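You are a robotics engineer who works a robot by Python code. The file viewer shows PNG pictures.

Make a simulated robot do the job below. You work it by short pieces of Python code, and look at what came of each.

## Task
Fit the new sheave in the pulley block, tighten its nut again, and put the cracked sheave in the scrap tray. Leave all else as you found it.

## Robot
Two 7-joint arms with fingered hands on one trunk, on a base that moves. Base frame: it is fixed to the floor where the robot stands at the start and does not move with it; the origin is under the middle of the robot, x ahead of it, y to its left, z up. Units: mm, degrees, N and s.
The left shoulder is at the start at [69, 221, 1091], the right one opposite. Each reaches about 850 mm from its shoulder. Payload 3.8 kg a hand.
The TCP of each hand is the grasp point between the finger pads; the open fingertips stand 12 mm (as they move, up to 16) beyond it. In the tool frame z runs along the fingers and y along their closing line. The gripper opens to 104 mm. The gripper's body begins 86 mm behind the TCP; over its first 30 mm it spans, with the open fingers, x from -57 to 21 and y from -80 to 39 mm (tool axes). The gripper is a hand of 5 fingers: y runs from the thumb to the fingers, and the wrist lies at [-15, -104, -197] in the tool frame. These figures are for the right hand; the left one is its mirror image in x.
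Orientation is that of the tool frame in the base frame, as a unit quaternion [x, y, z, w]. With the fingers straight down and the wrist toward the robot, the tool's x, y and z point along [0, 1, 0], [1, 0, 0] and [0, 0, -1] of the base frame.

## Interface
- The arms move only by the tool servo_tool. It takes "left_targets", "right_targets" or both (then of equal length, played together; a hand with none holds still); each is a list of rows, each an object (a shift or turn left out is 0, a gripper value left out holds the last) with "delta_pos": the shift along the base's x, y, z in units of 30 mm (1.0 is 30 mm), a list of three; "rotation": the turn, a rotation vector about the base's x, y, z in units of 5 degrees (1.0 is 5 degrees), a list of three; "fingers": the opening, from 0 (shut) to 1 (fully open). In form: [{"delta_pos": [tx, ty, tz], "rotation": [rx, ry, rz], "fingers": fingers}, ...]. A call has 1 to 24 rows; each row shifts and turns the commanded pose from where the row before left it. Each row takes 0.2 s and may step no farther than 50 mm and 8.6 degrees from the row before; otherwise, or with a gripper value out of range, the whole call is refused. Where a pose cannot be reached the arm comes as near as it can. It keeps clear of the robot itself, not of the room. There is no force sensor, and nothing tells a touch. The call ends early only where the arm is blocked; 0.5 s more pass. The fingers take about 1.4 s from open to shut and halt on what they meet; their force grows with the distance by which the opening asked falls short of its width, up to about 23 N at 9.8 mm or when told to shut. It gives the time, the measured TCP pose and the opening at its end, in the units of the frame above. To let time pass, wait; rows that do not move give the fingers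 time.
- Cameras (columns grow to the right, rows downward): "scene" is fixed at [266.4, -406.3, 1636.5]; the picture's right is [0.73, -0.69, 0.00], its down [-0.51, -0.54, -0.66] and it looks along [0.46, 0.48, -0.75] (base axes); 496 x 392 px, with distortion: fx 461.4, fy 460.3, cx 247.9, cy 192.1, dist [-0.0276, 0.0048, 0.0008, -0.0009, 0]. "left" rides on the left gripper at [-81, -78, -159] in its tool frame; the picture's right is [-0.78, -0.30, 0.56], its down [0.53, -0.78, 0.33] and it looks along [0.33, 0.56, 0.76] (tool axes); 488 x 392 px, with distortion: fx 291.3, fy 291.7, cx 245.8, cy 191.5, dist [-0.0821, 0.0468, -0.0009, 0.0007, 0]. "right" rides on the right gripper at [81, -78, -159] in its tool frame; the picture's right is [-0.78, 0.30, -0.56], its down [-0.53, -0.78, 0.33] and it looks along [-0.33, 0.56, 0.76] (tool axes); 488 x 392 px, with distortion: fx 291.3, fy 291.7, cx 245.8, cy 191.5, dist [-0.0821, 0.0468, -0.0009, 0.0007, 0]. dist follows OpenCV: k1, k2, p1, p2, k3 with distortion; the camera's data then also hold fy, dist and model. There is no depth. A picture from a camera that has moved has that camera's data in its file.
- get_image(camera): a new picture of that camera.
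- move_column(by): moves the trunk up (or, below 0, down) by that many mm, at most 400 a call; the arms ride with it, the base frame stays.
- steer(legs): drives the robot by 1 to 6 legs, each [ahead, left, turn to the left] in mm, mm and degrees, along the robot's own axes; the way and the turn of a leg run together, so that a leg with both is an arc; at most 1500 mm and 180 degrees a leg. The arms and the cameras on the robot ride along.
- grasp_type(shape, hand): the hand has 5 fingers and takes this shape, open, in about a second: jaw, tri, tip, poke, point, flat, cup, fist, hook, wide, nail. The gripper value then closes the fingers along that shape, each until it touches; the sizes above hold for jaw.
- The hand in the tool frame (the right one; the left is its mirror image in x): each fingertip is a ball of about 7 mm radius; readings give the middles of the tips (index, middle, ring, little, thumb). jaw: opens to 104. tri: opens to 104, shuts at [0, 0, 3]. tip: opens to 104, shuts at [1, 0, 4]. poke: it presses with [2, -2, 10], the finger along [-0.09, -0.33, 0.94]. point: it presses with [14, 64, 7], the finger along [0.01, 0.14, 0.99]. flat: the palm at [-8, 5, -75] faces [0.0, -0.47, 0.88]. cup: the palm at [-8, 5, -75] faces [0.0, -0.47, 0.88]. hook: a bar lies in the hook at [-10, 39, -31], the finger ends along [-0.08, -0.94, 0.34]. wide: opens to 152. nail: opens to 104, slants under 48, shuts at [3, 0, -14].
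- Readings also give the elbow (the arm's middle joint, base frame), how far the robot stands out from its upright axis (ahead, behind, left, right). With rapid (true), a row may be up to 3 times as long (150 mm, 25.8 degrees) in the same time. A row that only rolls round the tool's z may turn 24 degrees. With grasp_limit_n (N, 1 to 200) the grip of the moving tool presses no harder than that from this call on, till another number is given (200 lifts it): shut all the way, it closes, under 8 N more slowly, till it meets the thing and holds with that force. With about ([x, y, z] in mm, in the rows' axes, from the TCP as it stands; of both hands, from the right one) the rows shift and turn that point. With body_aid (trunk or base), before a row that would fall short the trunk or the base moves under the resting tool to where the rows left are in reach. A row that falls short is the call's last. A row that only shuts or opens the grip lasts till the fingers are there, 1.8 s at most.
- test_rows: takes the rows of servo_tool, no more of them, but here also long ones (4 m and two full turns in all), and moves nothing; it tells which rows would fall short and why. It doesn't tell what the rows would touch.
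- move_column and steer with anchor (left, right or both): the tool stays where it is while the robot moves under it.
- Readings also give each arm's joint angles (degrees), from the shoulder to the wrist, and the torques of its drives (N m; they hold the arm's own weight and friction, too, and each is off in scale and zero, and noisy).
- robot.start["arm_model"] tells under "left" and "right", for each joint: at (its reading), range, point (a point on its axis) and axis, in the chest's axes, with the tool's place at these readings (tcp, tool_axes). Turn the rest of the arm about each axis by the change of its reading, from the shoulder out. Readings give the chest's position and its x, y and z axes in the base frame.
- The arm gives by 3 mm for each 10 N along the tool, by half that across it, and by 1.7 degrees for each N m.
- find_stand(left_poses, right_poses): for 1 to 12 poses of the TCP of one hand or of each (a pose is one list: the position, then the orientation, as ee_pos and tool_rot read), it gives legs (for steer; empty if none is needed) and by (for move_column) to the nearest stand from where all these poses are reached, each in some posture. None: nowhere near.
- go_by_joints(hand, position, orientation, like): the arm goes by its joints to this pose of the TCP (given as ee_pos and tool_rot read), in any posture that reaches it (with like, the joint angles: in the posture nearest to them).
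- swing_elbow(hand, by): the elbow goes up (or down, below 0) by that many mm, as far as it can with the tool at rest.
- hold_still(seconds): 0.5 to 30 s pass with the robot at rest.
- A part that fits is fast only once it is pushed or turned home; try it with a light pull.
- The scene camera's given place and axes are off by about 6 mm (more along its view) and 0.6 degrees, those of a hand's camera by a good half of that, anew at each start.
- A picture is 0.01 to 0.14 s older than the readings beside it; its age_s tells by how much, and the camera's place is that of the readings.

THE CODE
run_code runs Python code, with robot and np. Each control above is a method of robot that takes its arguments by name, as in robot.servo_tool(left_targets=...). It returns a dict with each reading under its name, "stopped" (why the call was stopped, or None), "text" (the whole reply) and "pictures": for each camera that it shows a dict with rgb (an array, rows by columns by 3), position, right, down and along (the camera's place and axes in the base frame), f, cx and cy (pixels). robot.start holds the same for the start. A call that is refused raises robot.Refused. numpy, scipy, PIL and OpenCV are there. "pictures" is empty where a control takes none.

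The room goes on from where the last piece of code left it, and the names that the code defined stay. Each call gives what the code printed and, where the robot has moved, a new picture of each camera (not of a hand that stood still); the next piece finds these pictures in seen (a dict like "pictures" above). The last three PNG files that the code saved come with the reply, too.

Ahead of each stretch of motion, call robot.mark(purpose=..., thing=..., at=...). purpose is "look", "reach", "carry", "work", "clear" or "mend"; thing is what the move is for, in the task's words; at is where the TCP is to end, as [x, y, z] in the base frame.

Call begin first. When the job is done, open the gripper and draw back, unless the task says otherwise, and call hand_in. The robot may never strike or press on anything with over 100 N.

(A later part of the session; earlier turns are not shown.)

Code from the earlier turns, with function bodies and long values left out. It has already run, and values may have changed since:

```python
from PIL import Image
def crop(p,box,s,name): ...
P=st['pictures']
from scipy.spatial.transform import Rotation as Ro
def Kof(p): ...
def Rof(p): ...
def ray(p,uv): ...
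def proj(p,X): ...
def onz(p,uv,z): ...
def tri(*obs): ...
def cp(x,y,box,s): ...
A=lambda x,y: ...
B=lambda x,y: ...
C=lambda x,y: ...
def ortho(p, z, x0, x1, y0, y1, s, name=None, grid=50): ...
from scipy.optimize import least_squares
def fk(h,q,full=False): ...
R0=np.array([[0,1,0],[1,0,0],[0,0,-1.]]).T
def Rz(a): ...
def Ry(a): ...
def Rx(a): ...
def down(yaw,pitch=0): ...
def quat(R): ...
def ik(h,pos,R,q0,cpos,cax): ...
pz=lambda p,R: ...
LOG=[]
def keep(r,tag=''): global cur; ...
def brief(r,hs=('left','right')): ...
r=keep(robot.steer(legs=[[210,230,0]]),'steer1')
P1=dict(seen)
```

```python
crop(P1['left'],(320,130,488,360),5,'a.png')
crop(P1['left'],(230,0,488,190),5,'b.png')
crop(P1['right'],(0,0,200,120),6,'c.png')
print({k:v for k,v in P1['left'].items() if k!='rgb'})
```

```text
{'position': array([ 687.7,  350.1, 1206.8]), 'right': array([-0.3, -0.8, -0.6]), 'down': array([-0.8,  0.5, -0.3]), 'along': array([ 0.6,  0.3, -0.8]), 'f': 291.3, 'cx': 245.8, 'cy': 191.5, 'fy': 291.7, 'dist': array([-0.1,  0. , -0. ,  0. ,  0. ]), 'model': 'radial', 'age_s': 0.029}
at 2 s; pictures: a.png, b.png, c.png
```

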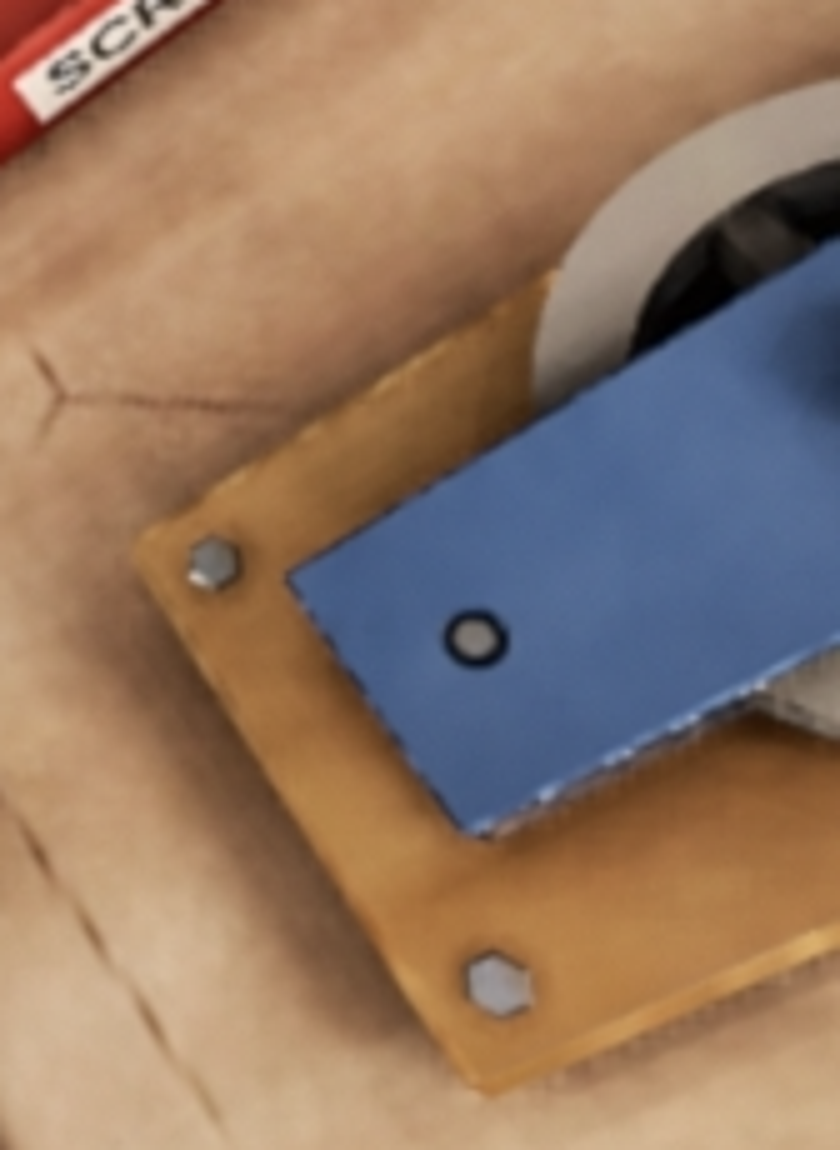

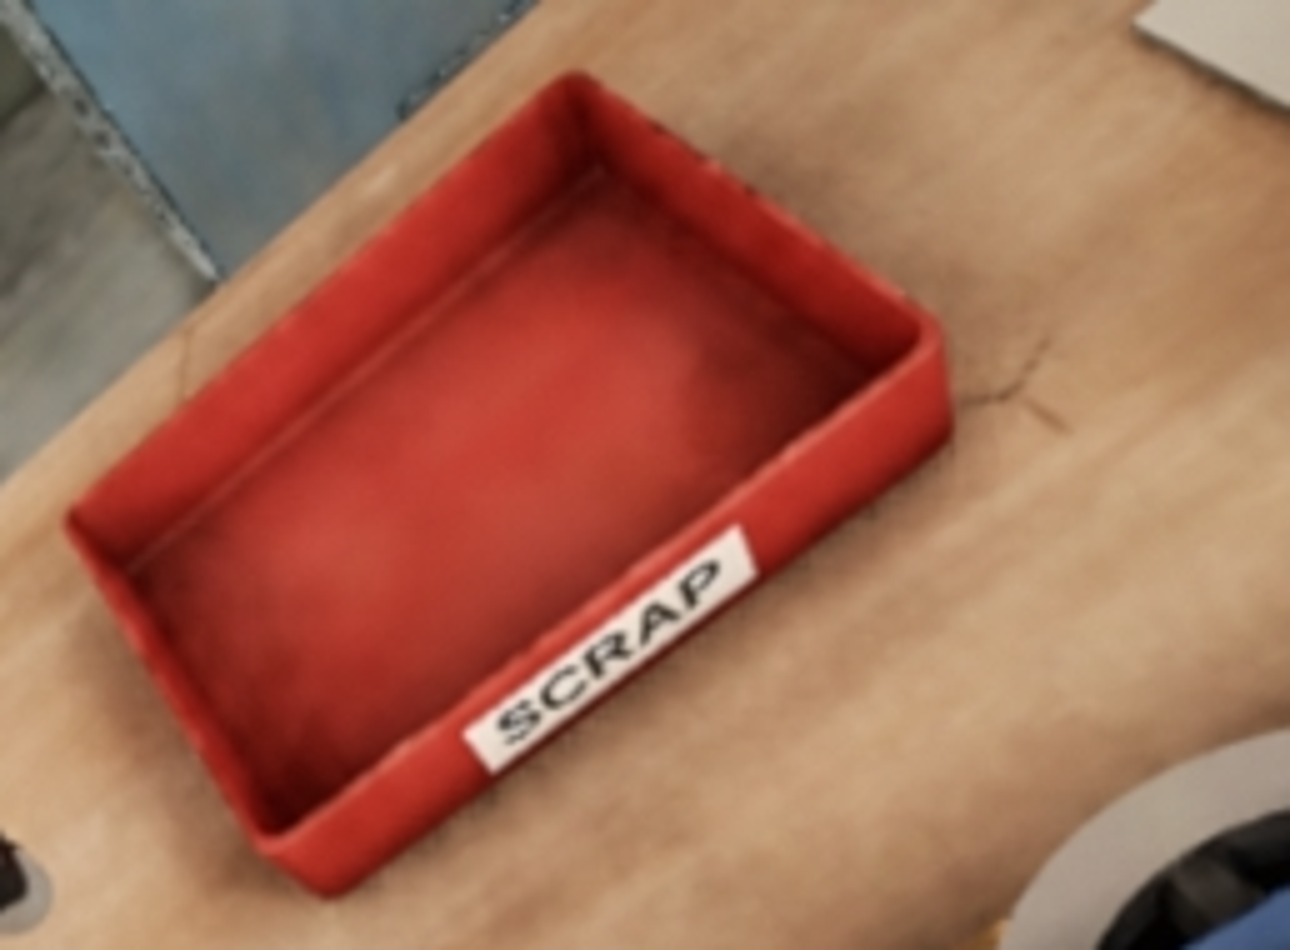

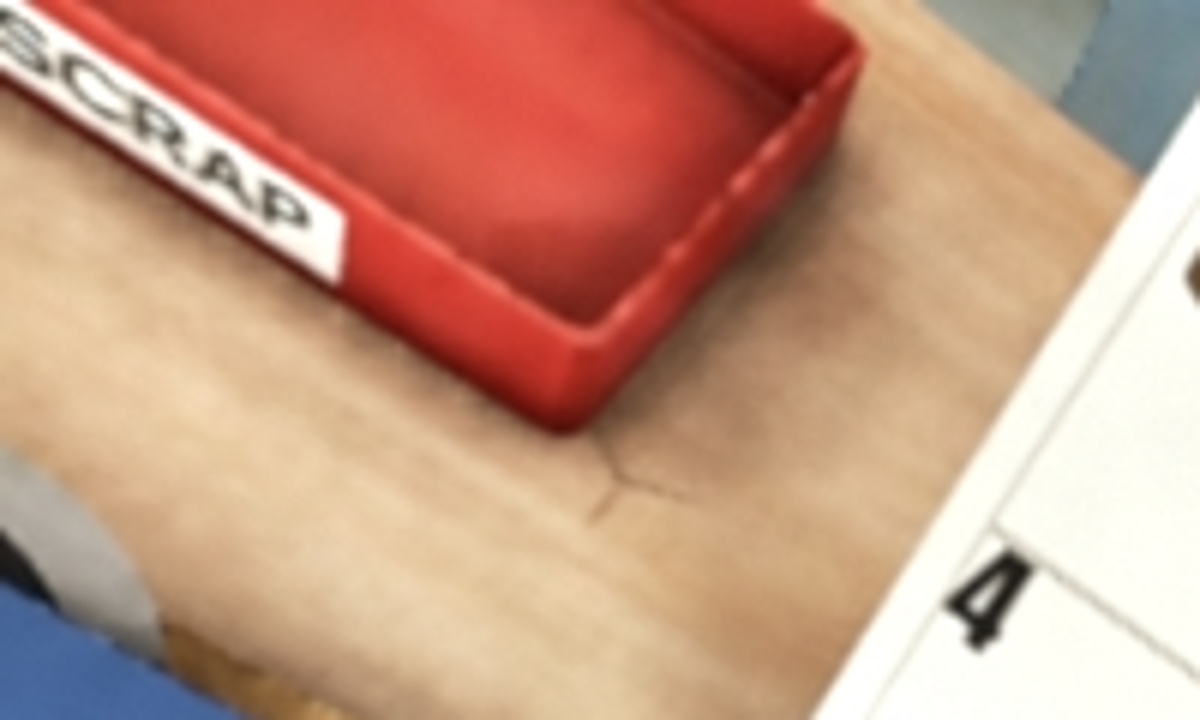

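```python
PIC={'S':('scene',P['scene']),'L0':('left',P['left']),'R0':('right',P['right']),'L1':('left',P1['left']),'R1':('right',P1['right'])}
OBS={}
def add(pic,box,s,**kw):
    for k,(x,y) in kw.items(): OBS.setdefault(k,{})[pic]=cp(x,y,box,s)
add('S',(40,40),5,sFR=(1016,568),sNR=(881,669),sNL=(564,455),hR=(895,519),hL=(665,373),pFR=(964,517),pFL=(678,331),card=(1083,637),labTL=(914,273),labTR=(1025,336),labBR=(1029,370),labBL=(913,306),trFL=(1034,101),trNL=(845,215),trNR=(1116,374),Y1=(784,346),Y3=(733,711),Y4=(625,748),Y5=(238,603))
add('S',(55,50),7,ring=(361,146),rackFR=(769,323),rackNR=(312,594),rsN=(203,471),jawF=(738,340))
add('S',(250,35),5,cardBR=(811,1207),four=(159,409))
add('S',(300,240),10,shv=(495,461),dot=(521,153))
add('L0',(120,0),4,sFR=(650,457),sNR=(766,623),hR=(569,533),pFR=(588,453),card=(742,424),labTL=(211,565),labTR=(332,455),labBR=(362,480),labBL=(244,593),trFL=(83,447),trFR=(323,201),Y2=(489,381),Y3=(731,851),Y4=(750,1005),four=(541,83))
add('L0',(60,260),7,rackNR=(746,514),rsN=(493,607),Y5=(990,768))
add('R0',(150,100),8,shv=(503,470),dot=(409,175),cardBR=(846,331))
add('L1',(320,130),5,sFL=(214,564),sNL=(498,984),hL=(476,637),pFL=(287,576),Y1=(65,398))
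add('L1',(230,0),5,labTL=(463,734),labTR=(738,525),labBR=(758,573),labBL=(493,775),trFL=(67,518),trFR=(577,72),trNR=(935,328),trNL=(270,848),Y2=(1016,394))
add('L1',(150,255),7,ring=(159,770),rackFR=(859,68),jawF=(1015,172))
add('R1',(0,20),4,sFR=(346,504),sNR=(179,733),hR=(163,492),pFR=(285,468),card=(441,572))
add('R1',(0,0),6,labTR=(346,213),labBR=(339,287),trFR=(862,45),trNR=(587,338),Y2=(622,478),four=(995,523))
WT={k:0.35 for k in ['trFL','trFR','trNR','trNL','jawF','four','rackFR','rackNR','Y5']}
CAL={c:np.zeros(6) for c in ['scene','left','right']}
def adj(p,d,e=None):
    R=Rof(p);q=dict(p)
    pos=np.array(p['position'],float)+R.T@d[:3];R2=Ro.from_rotvec(np.radians(d[3:])).as_matrix()@R
    if e is not None:
        pos=pos+e[:3];R2=Ro.from_rotvec(np.radians(e[3:])).as_matrix()@R2
    q['position']=pos;q['right'],q['down'],q['along']=R2;return q
def fproj(p,X):
    Y=(np.atleast_2d(X)-p['position'])@np.array([p['right'],p['down'],p['along']]).T
    x=Y[:,0]/Y[:,2];y=Y[:,1]/Y[:,2];r2=x*x+y*y;k1,k2,p1,p2,k3=p['dist'];f=1+k1*r2+k2*r2*r2
    return np.c_[p['f']*(x*f+2*p1*x*y+p2*(r2+2*x*x))+p['cx'],p['fy']*(y*f+p1*(r2+2*y*y)+2*p2*x*y)+p['cy']]
PT={};PE={}
FLAT=['Y1','Y2','Y3','Y4','Y5','dot']
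def ba(verbose=True,sp=.5,sr=.1):
    names=[k for k in OBS if len(OBS[k])>=2];pics=[k for k in PIC if PIC[k][0]!='scene']
    cams=['scene','left','right']
    X0=[PT[k] if k in PT else tri(*[(PIC[a][1],uv) for a,uv in OBS[k].items()])[0] for k in names]
    x0=np.r_[np.concatenate([CAL[c] for c in cams]),np.concatenate([PE.get(k,np.zeros(6)) for k in pics]),np.ravel(X0)]
    idx={a:[i for i,k in enumerate(names) if a in OBS[k]] for a in PIC}
    uv={a:np.array([OBS[names[i]][a] for i in idx[a]]) for a in PIC}
    w={a:np.array([WT.get(names[i],1.) for i in idx[a]])[:,None] for a in PIC}
    n=len(pics);fl=[names.index(k) for k in FLAT if k in names]
    def f(x,det=False):
        cal=x[:18].reshape(3,6);pe=x[18:18+6*n].reshape(n,6);X=x[18+6*n:].reshape(-1,3);out=[];D={}
        for a,(c,p) in PIC.items():
            if not idx[a]: continue
            q=adj(p,cal[cams.index(c)],pe[pics.index(a)] if a in pics else None)
            e=fproj(q,X[idx[a]])-uv[a];D[a]=e;out.append((e*w[a]/.35).ravel())
        if det:return D
        out+=[cal[0]/[4,4,6,.4,.4,.4],cal[1]/[2,2,3,.25,.25,.25],cal[2]/[2,2,3,.25,.25,.25],(pe/[sp,sp,sp,sr,sr,sr]).ravel(),(X[fl,2]-X[fl,2].mean())/.2]
        return np.concatenate(out)
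    s=least_squares(f,x0,loss='soft_l1',f_scale=2.,x_scale='jac',max_nfev=30)
    x=s.x
    for i,c in enumerate(cams):CAL[c]=x[6*i:6*i+6]
    for i,k in enumerate(pics):PE[k]=x[18+6*i:24+6*i]
    for i,k in enumerate(names):PT[k]=x[18+6*n+3*i:21+6*n+3*i]
    if verbose:
        for c in cams:print(c,np.round(CAL[c],2).tolist())
        for k in pics:print(k,np.round(PE[k],2).tolist())
        D=f(x,True)
        for a in D:print(a,'rms %.2f'%np.sqrt((D[a]**2).mean()),[(names[i],np.round(e,1).tolist()) for i,e in zip(idx[a],D[a]) if np.abs(e).max()>.8])
        print({k:np.round(PT[k],1).tolist() for k in names})
def cam(a): return adj(PIC[a][1],CAL[PIC[a][0]],PE.get(a))
def cal(c,p=None): return adj(seen[c] if p is None else p,CAL[c])
ba()
```

```text
scene [-2.25, 0.95, -1.21, 0.15, -0.23, -0.46]
left [-0.51, -1.78, -0.56, 0.04, -0.1, -0.02]
right [-1.06, 0.68, 0.46, 0.08, -0.04, -0.07]
L0 [0.17, -0.24, -0.07, -0.02, -0.06, -0.01]
R0 [0.12, -0.03, 0.11, -0.05, -0.05, -0.01]
L1 [-0.09, 0.2, 0.13, 0.02, 0.04, 0.01]
R1 [-0.16, 0.05, -0.17, 0.06, 0.04, -0.0]
S rms 0.31 [('trNR', [-0.2, -1.1]), ('Y5', [-0.3, -0.9])]
L0 rms 0.27 [('four', [-0.9, 0.3])]
R0 rms 0.06 []
L1 rms 0.18 []
R1 rms 0.34 [('four', [0.2, 1.1])]
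{'sFR': [790.8, 163.4, 893.9], 'sNR': [701.5, 158.2, 894.1], 'sNL': [689.0, 377.8, 891.3], 'hR': [743.9, 192.1, 936.3], 'hL': [735.6, 348.5, 933.5], 'pFR': [770.6, 174.9, 933.1], 'pFL': [758.7, 369.3, 934.2], 'card': [802.4, 130.5, 865.5], 'labTL': [907.9, 366.0, 894.5], 'labTR': [913.5, 285.8, 894.0], 'labBR': [913.2, 285.4, 871.7], 'labBL': [906.3, 366.8, 872.4], 'trFL': [1060.9, 432.6, 901.1], 'trNL': [907.6, 422.3, 901.4], 'trNR': [921.2, 229.2, 901.3], 'Y1': [841.3, 398.1, 862.9], 'Y3': [655.0, 209.0, 862.9], 'Y4': [605.9, 225.2, 862.9], 'Y5': [529.8, 432.1, 862.9], 'ring': [750.7, 687.8, 886.7], 'rackFR': [816.3, 502.1, 864.2], 'rackNR': [592.5, 471.4, 878.7], 'rsN': [605.2, 574.2, 865.9], 'jawF': [778.1, 470.0, 892.1], 'cardBR': [809.7, -288.6, 867.9], 'four': [870.4, 120.9, 985.7], 'shv': [696.3, -221.7, 885.3], 'dot': [768.3, -176.3, 862.9], 'trFR': [1070.0, 238.7, 903.8], 'Y2': [920.8, 213.1, 862.9]}
at 2 s; pictures: none, as the robot has not moved
```

```python
a=ortho(cam('L1'),887,690,830,440,730,4.5,None,grid=20)
b=ortho(cal('scene',P1['scene']),887,690,830,440,730,4.5,None,grid=20)
Image.fromarray(np.vstack([a,b])).save('a.png')
ims=[robot.get_image(camera='scene')['pictures']['scene']['rgb'].astype(float) for i in range(4)]
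ps=dict(P1['scene']);ps['rgb']=np.mean(ims,0).astype('u1')
ortho(cal('scene',ps),946,710,770,240,300,12,'b.png',grid=10);
crop(ps,(180,112,210,140),30,'c.png')
```

```text
at 2 s; pictures: a.png, b.png, c.png
```

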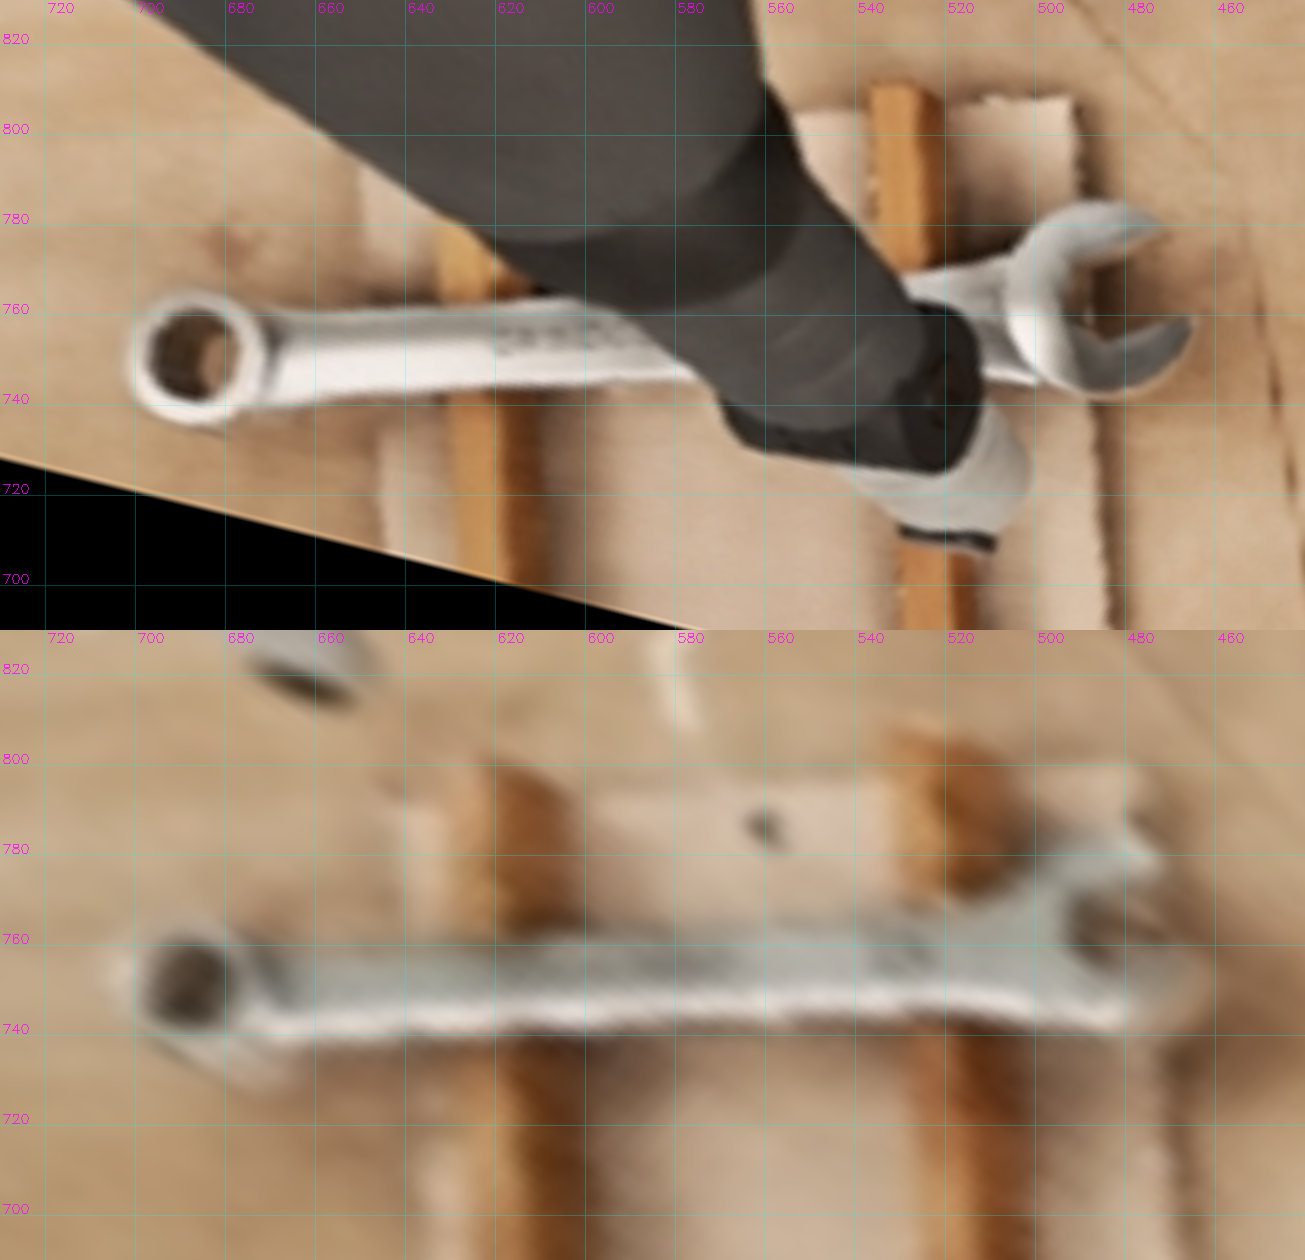

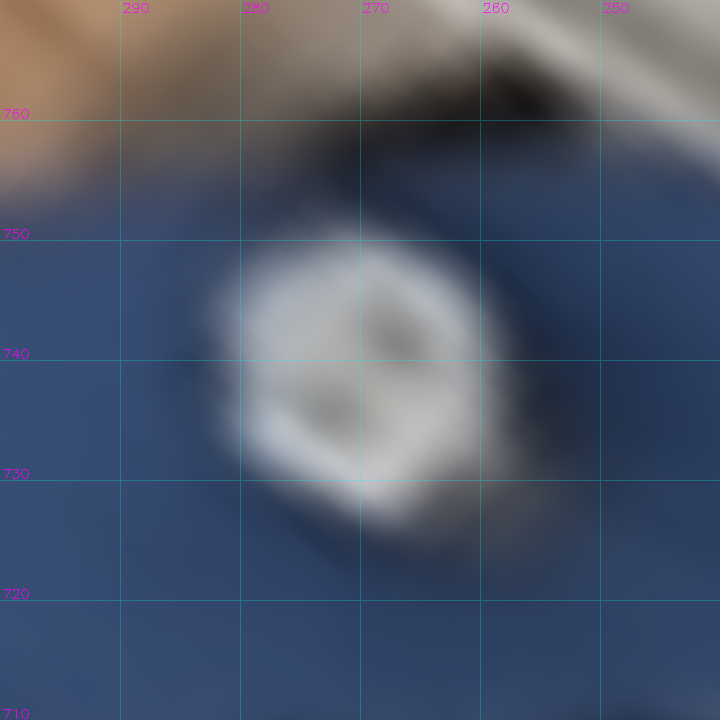

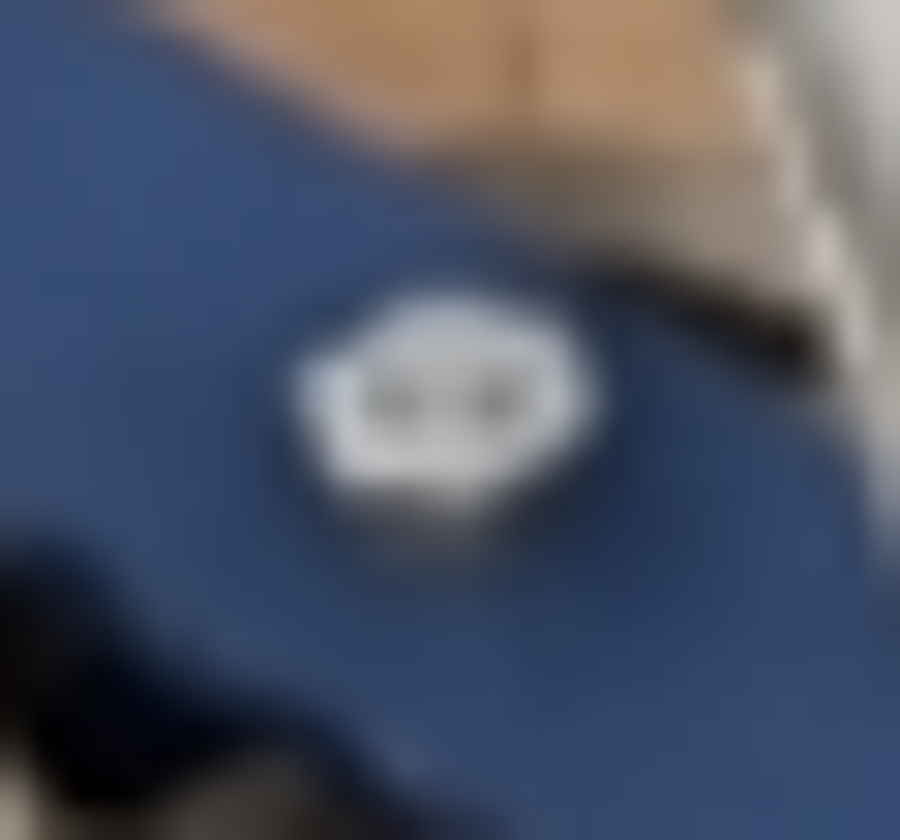

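```python
from scipy.spatial.transform import Slerp
def meas(h,r=None):
    r=cur if r is None else r
    return np.array(r[h+'_ee_pos'],float),Ro.from_quat(r[h+'_tool_rot']).as_matrix()
CMD={h:meas(h) for h in('left','right')}
def sync(h): CMD[h]=meas(h)
def plan(h,wps,v=40,w=7.5,n=None,fing=None,ease=True,start=None):
    # poses along a rounded path through the waypoints
    ps=[CMD[h] if start is None else start]+[(np.array(p,float),R) for p,R in wps]
    seg=[max(np.linalg.norm(b[0]-a[0])/v,np.degrees(Ro.from_matrix(b[1]@a[1].T).magnitude())/w,1e-6) for a,b in zip(ps,ps[1:])]
    S=np.r_[0,np.cumsum(seg)]
    if n is None: n=int(np.ceil(S[-1]-1e-4))+(1 if ease and S[-1]>1.5 else 0)
    n=max(n,1);wt=np.ones(n)
    if ease and n>2: wt[0]=wt[-1]=.5
    s=np.minimum(np.cumsum(wt)/wt.sum()*S[-1],S[-1])
    Pp=np.array([p for p,R in ps]);sl=Slerp(S,Ro.from_matrix([R for p,R in ps]))
    return [(np.array([np.interp(x,S,Pp[:,i]) for i in range(3)]),sl(x).as_matrix()) for x in s]
def torows(h,poses,fing=None):
    rows=[];a=CMD[h]
    for i,b in enumerate(poses):
        d={'delta_pos':((b[0]-a[0])/30).tolist(),'rotation':(np.degrees(Ro.from_matrix(b[1]@a[1].T).as_rotvec())/5).tolist()}
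        f=b[2] if len(b)>2 else (fing[i] if isinstance(fing,(list,np.ndarray)) else fing)
        if f is not None: d['fingers']=float(f)
        rows.append(d);a=b
    return rows
def run(L=None,Rr=None,fl=None,fr=None,test=False,quiet=False,**kw):
    n=max(len(L or []),len(Rr or []));out=None
    if L: L=list(L)+[L[-1]]*(n-len(L))
    if Rr: Rr=list(Rr)+[Rr[-1]]*(n-len(Rr))
    for i in range(0,n,24):
        a={}
        if L:a['left_targets']=torows('left',L[i:i+24],fl)
        if Rr:a['right_targets']=torows('right',Rr[i:i+24],fr)
        if test:
            print(robot.test_rows(**a)['text']);return
        out=keep(robot.servo_tool(**a,**kw))
        if L:CMD['left']=L[i:i+24][-1][:2]
        if Rr:CMD['right']=Rr[i:i+24][-1][:2]
        if out['stopped']:print('STOPPED',out['text'][:600]);break
    if not quiet or out['stopped']:
        hs=[h for h,x in(('left',L),('right',Rr)) if x];brief(out,hs)
        for h in hs:
            p,R=meas(h);print(h,'err',p-CMD[h][0],np.degrees(Ro.from_matrix(R@CMD[h][1].T).as_rotvec()))
    return out
r=keep(robot.grasp_type(shape='tri',hand='left'));print(r['left_fingertips'],r['left_width'],r['left_ee_pos'])
robot.mark(purpose='reach',thing='spanner',at=[755,600,886])
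L=plan('left',[([752,575,975],down(3.5)),([755,600,935],down(3.5))],v=35)
run(L,fl=0.45,test=True)
r=run(L,fl=0.45);print(r['left_fingertips'])
```

```text
[[-6.7, 58.0, 3.7], [9.9, 59.2, 4.2], [25.3, -7.3, -52.1], [35.8, -8.7, -56.0], [0.1, -59.0, 2.7]] 101.9 [766.8, 433.7, 1048.5]
every row is in reach
left fingertips at the last pose, as now bent (base frame): [[813.0, 597.0, 933.0], [813.0, 614.0, 932.0], [746.0, 625.0, 988.0], [743.0, 636.0, 992.0], [696.0, 597.0, 934.0]]
t 5.2 stopped None
left [753.5, 600.6, 936.1] ypr [ 3.6  0.1 -0.1] w 46.4 q [48.5, 70.3, -21.2, 108.4, 62.0, -78.1, 28.4] tq [6.68, 5.15, 10.25, 1.79, -0.42, 0.49, 0.05]
left err [-1.5  0.6  1.1] [-0.1  0.1  0.1]
[[-8.6, 29.8, 4.2], [9.1, 30.8, 4.6], [26.0, -7.2, -54.9], [36.4, -7.6, -62.7], [0.2, -31.0, 3.2]]
at 5 s; pictures: scene, left
```

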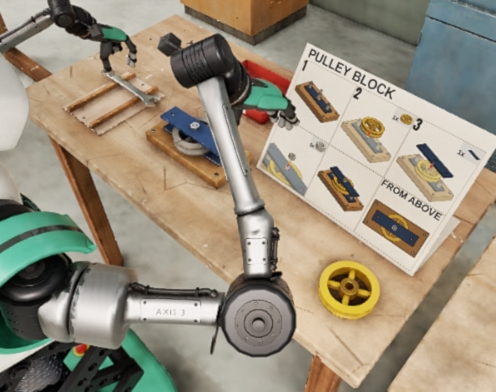

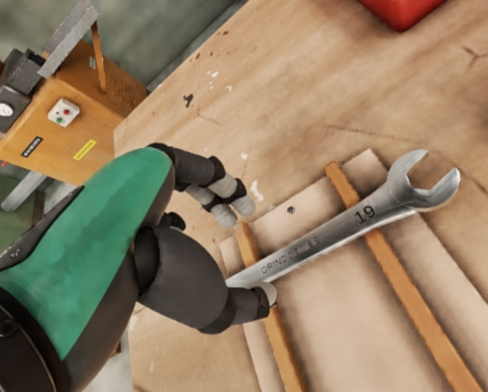

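```python
PIC['L2']=('left',seen['left'])
crop(seen['left'],(220,130,488,330),5,'a.png')
a=ortho(cal('left'),885,690,830,440,730,4.5,None,grid=20)
b=ortho(cam('L1'),885,690,830,440,730,4.5,None,grid=20)
Image.fromarray(np.vstack([a,b])).save('b.png')
crop(seen['left'],(340,0,488,100),6,'c.png')
```

```text
at 5 s; pictures: a.png, b.png, c.png
```

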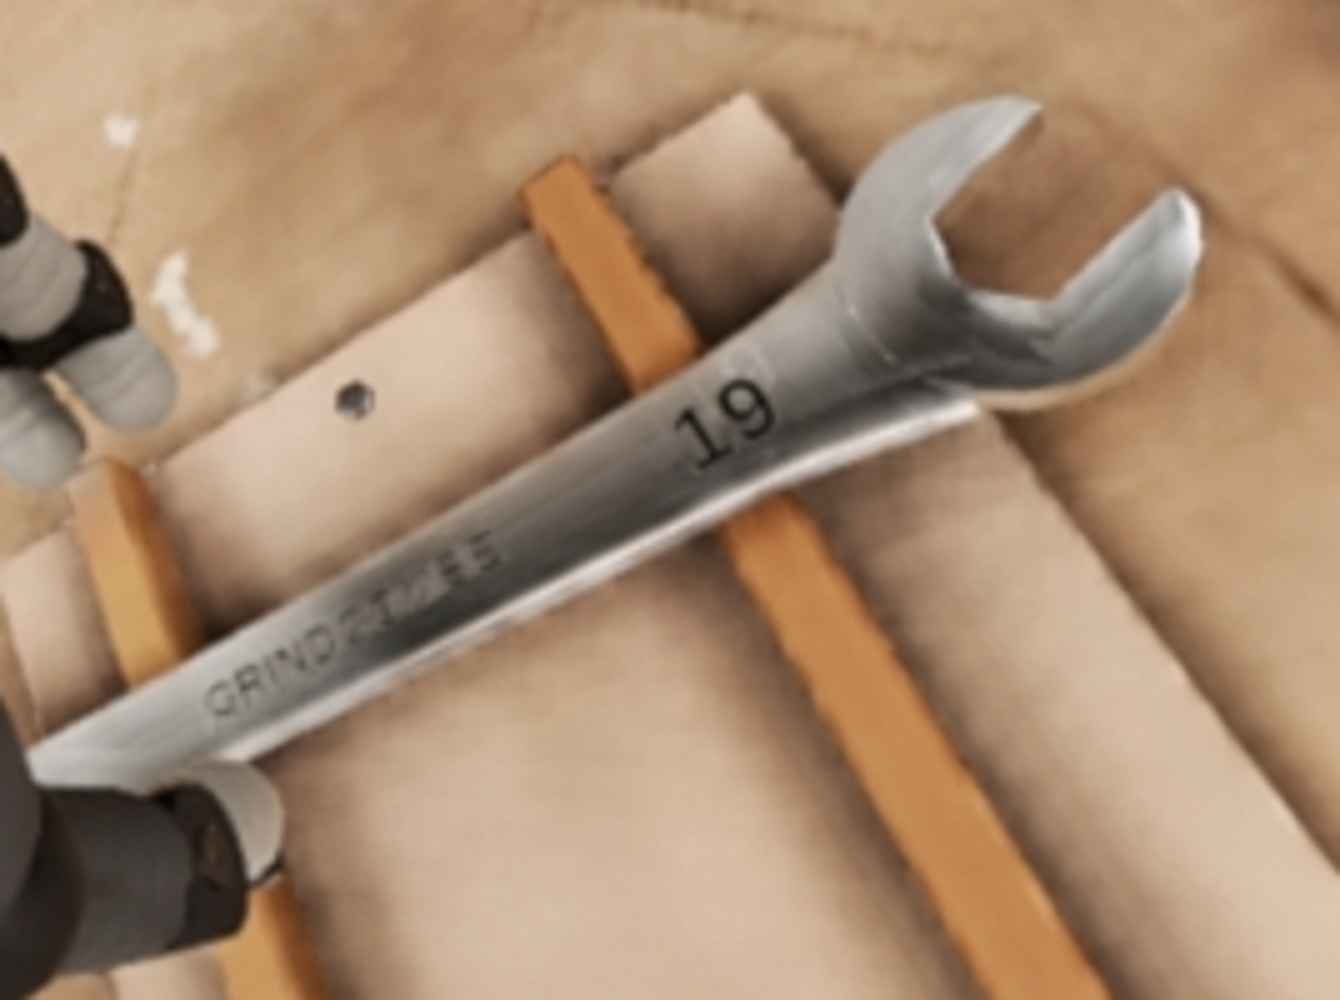

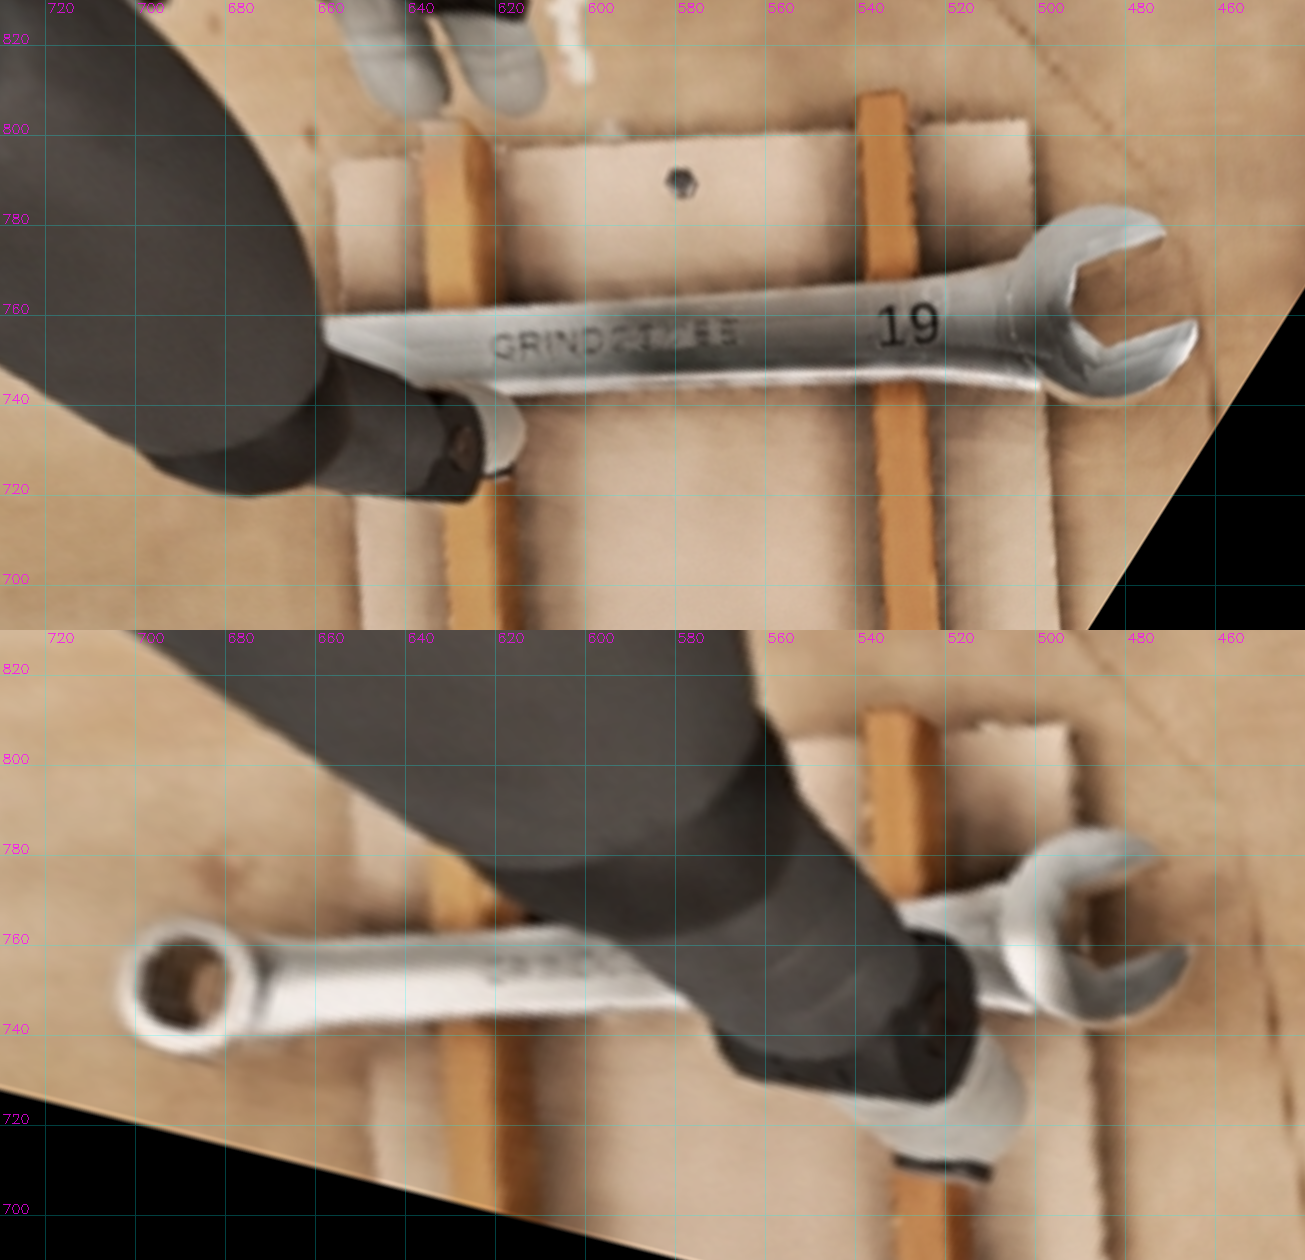

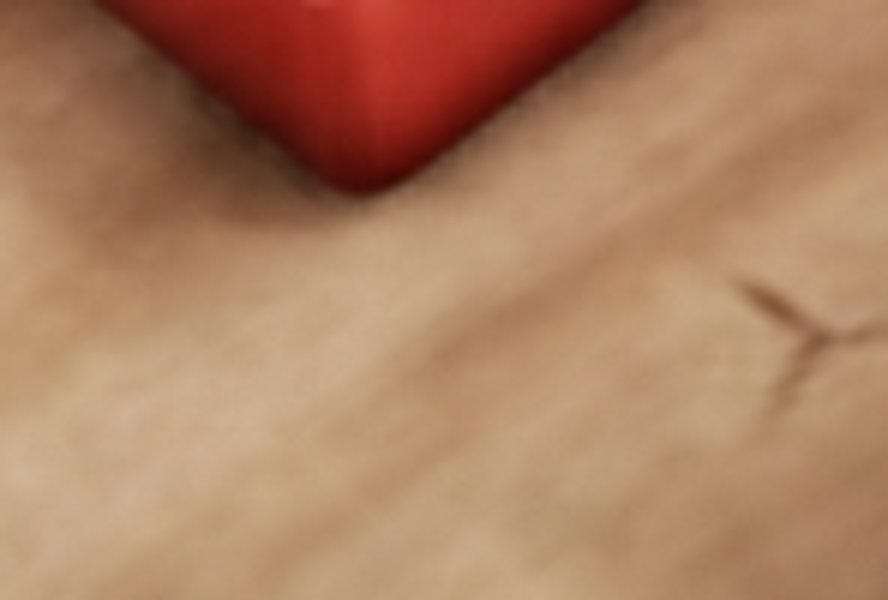

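```python
add('L2',(220,130),5,rackFR=(748,91),rsF=(354,400),railA=(520,193),railB=(572,153),jawF=(1041,108),jawN=(1178,187),Gl=(222,695))
add('L2',(340,0),6,Y1=(824,338))
add('L1',(150,255),7,railA=(662,163),railB=(703,138),jawN=(1100,268),Gl=(410,636),jawF=(1017,170))
add('S',(55,50),7,rsF=(616,241))
OBS['rackNR'].pop('S',None);WT['Gl']=.5;WT['railA']=WT['railB']=.6
ba()
```

```text
scene [-1.46, 0.69, -1.6, 0.2, -0.17, -0.4]
left [-0.46, -1.81, -0.74, 0.11, -0.15, 0.04]
right [-1.14, 0.86, 0.5, 0.09, -0.04, -0.01]
L0 [0.1, -0.27, -0.09, -0.02, -0.07, -0.02]
R0 [0.14, -0.04, 0.13, -0.06, -0.06, -0.01]
L1 [-0.26, 0.28, 0.01, 0.08, 0.03, 0.0]
R1 [-0.19, 0.06, -0.2, 0.07, 0.05, 0.01]
L2 [0.23, -0.03, 0.15, -0.04, 0.02, 0.02]
S rms 0.36 [('trNR', [-0.2, -1.1]), ('Y5', [-0.3, -0.9]), ('jawF', [-0.6, 1.1])]
L0 rms 0.28 [('four', [-0.9, 0.3])]
R0 rms 0.07 []
L1 rms 0.20 []
R1 rms 0.34 [('four', [0.2, 1.1])]
L2 rms 0.18 []
{'sFR': [790.3, 163.3, 893.5], 'sNR': [701.0, 158.0, 893.7], 'sNL': [688.1, 377.5, 890.8], 'hR': [743.4, 192.0, 935.9], 'hL': [734.9, 348.3, 933.0], 'pFR': [770.1, 174.8, 932.7], 'pFL': [757.9, 369.2, 933.6], 'card': [801.9, 130.3, 865.0], 'labTL': [907.1, 366.1, 893.8], 'labTR': [912.9, 285.8, 893.3], 'labBR': [912.5, 285.4, 871.1], 'labBL': [905.5, 366.8, 871.7], 'trFL': [1060.2, 432.9, 900.1], 'trNL': [906.8, 422.4, 900.7], 'trNR': [920.7, 229.2, 900.7], 'Y1': [840.4, 398.1, 862.2], 'Y3': [654.5, 208.7, 862.2], 'Y4': [605.4, 224.9, 862.2], 'Y5': [528.9, 431.9, 862.2], 'ring': [749.3, 687.8, 886.0], 'rackFR': [814.3, 500.6, 866.2], 'rsN': [604.4, 575.0, 864.4], 'jawF': [777.4, 471.2, 887.5], 'cardBR': [810.0, -288.8, 867.2], 'four': [870.0, 120.9, 985.3], 'shv': [696.7, -222.0, 884.5], 'dot': [768.5, -176.5, 862.2], 'trFR': [1069.6, 238.9, 902.9], 'Y2': [920.3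, 213.0, 862.3], 'rsF': [798.3, 583.8, 868.0], 'railA': [812.0, 540.1, 878.9], 'railB': [812.2, 529.3, 880.9], 'jawN': [758.2, 464.4, 887.6], 'Gl': [751.7, 614.7, 890.6]}
at 5 s; pictures: none, as the robot has not moved
```

```python
sync('left')
L=plan('left',[([753,602.5,886],down(3.5))],v=18)
r=run(L,fl=0.38)
r=run([CMD['left']],fl=0.0);print(r['left_fingertips'])
GRASP_SP=(meas('left'),CMD['left'])
crop(seen['left'],(180,80,488,330),4,'a.png')
```

```text
t 6.5 stopped None
left [752.5, 602.6, 885.9] ypr [3.6 0.  0. ] w 40.0 q [40.6, 72.0, -21.7, 109.0, 59.5, -70.1, 30.2] tq [6.83, 6.28, 11.03, 1.57, -0.31, 0.31, 0.04]
left err [-0.5  0.1 -0.1] [-0.  -0.   0.1]
t 9.1 stopped None
left [752.4, 600.7, 885.5] ypr [3.6 0.  0. ] w 1.9 q [40.6, 72.0, -21.7, 109.1, 59.5, -70.3, 30.3] tq [6.82, 6.36, 11.51, 1.91, -0.37, 0.58, 0.1]
left err [-0.6 -1.8 -0.5] [-0.  -0.   0.1]
[[-1.0, 4.9, 4.5], [11.2, -1.9, 0.4], [24.9, -6.8, -64.8], [37.8, -6.6, -69.8], [-1.3, -1.4, -1.3]]
at 9 s; pictures: scene, left, a.png
```

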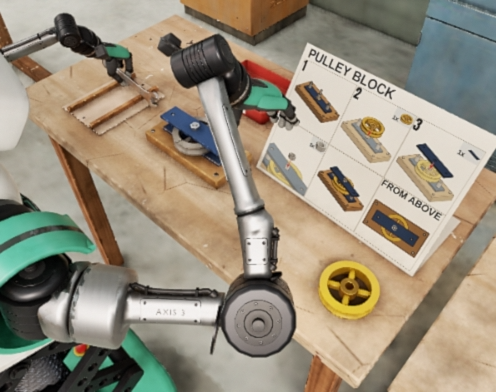

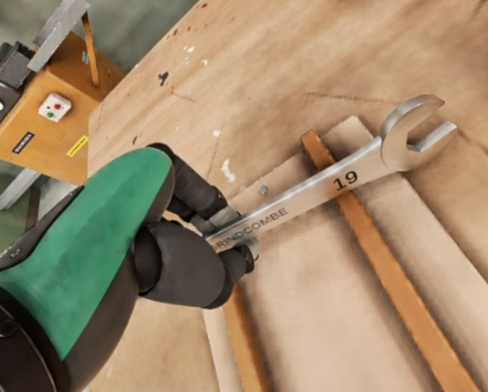

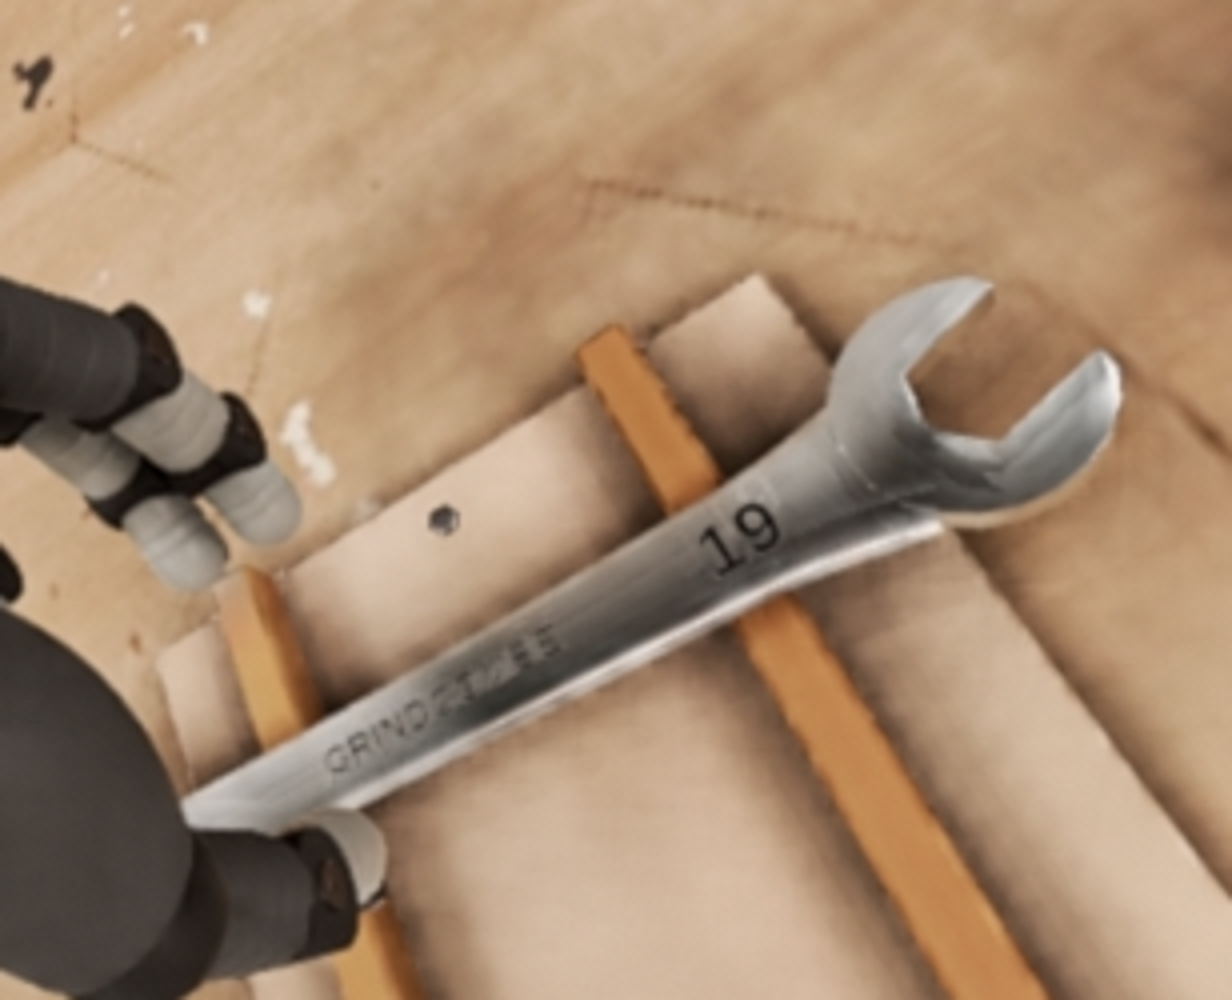

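```python
crop(seen['left'],(130,80,488,330),4,'a.png')
crop(seen['scene'],(60,35,180,135),10,'b.png')
crop(LOG[-2][1]['pictures']['left'],(130,80,488,330),4,'c.png') if LOG[-2][1]['pictures'] else print('none')
print(LOG[-2][1]['left_fingertips'])
print(LOG[-1][1]['text'])
```

```text
none
[[-8.9, 26.2, 4.1], [8.8, 27.4, 4.1], [26.0, -7.2, -54.9], [35.9, -8.0, -61.7], [-0.3, -26.6, 3.2]]
time_s: 9.1
left_ee_pos: [752.4, 600.7, 885.5]
left_tool_rot: [0.684, 0.729, 0.0, 0.0]
left_width: 1.9
left_shape: tri
left_fingertips: [[-1.0, 4.9, 4.5], [11.2, -1.9, 0.4], [24.9, -6.8, -64.8], [37.8, -6.6, -69.8], [-1.3, -1.4, -1.3]]
left_joint angles: [40.6, 72.0, -21.7, 109.1, 59.5, -70.3, 30.3]
left_joint torques: [6.82, 6.36, 11.51, 1.91, -0.37, 0.58, 0.1]
left_elbow: [347.0, 722.4, 1018.3]
right_ee_pos: [679.5, 14.9, 1112.7]
right_tool_rot: [0.708, 0.707, 0.0, 0.0]
right_width: 103.3
right_shape: jaw
right_fingertips: [[6.0, 57.3, 2.5], [-11.0, 58.6, 3.9], [-27.8, 59.9, 0.7], [-43.4, 57.1, -18.7], [0.0, -58.5, 1.1]]
right_joint angles: [92.0, 51.7, -36.9, 117.6, -109.4, 113.0, -131.2]
right_joint torques: [15.56, 1.13, 8.35, -0.51, -0.61, -0.79, 0.04]
right_elbow: [469.0, -213.0, 1080.7]
left joints allow a turn about the tool's z of: [170.0, -160.0]
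trunk travel left (down, up): [-175.0, 281.0]
robot x, y, heading: [207.2, 228.1, -0.3]
stands out: [592.0, 346.0, 569.0, 519.0]
chest position: [233.6, 225.8, 1100.6]
chest axes: [[0.9787, 0.0006, -0.2052], [-0.0006, 1.0, 0.0], [0.2052, 0.0002, 0.9787]]
at 9 s; pictures: a.png, b.png
```

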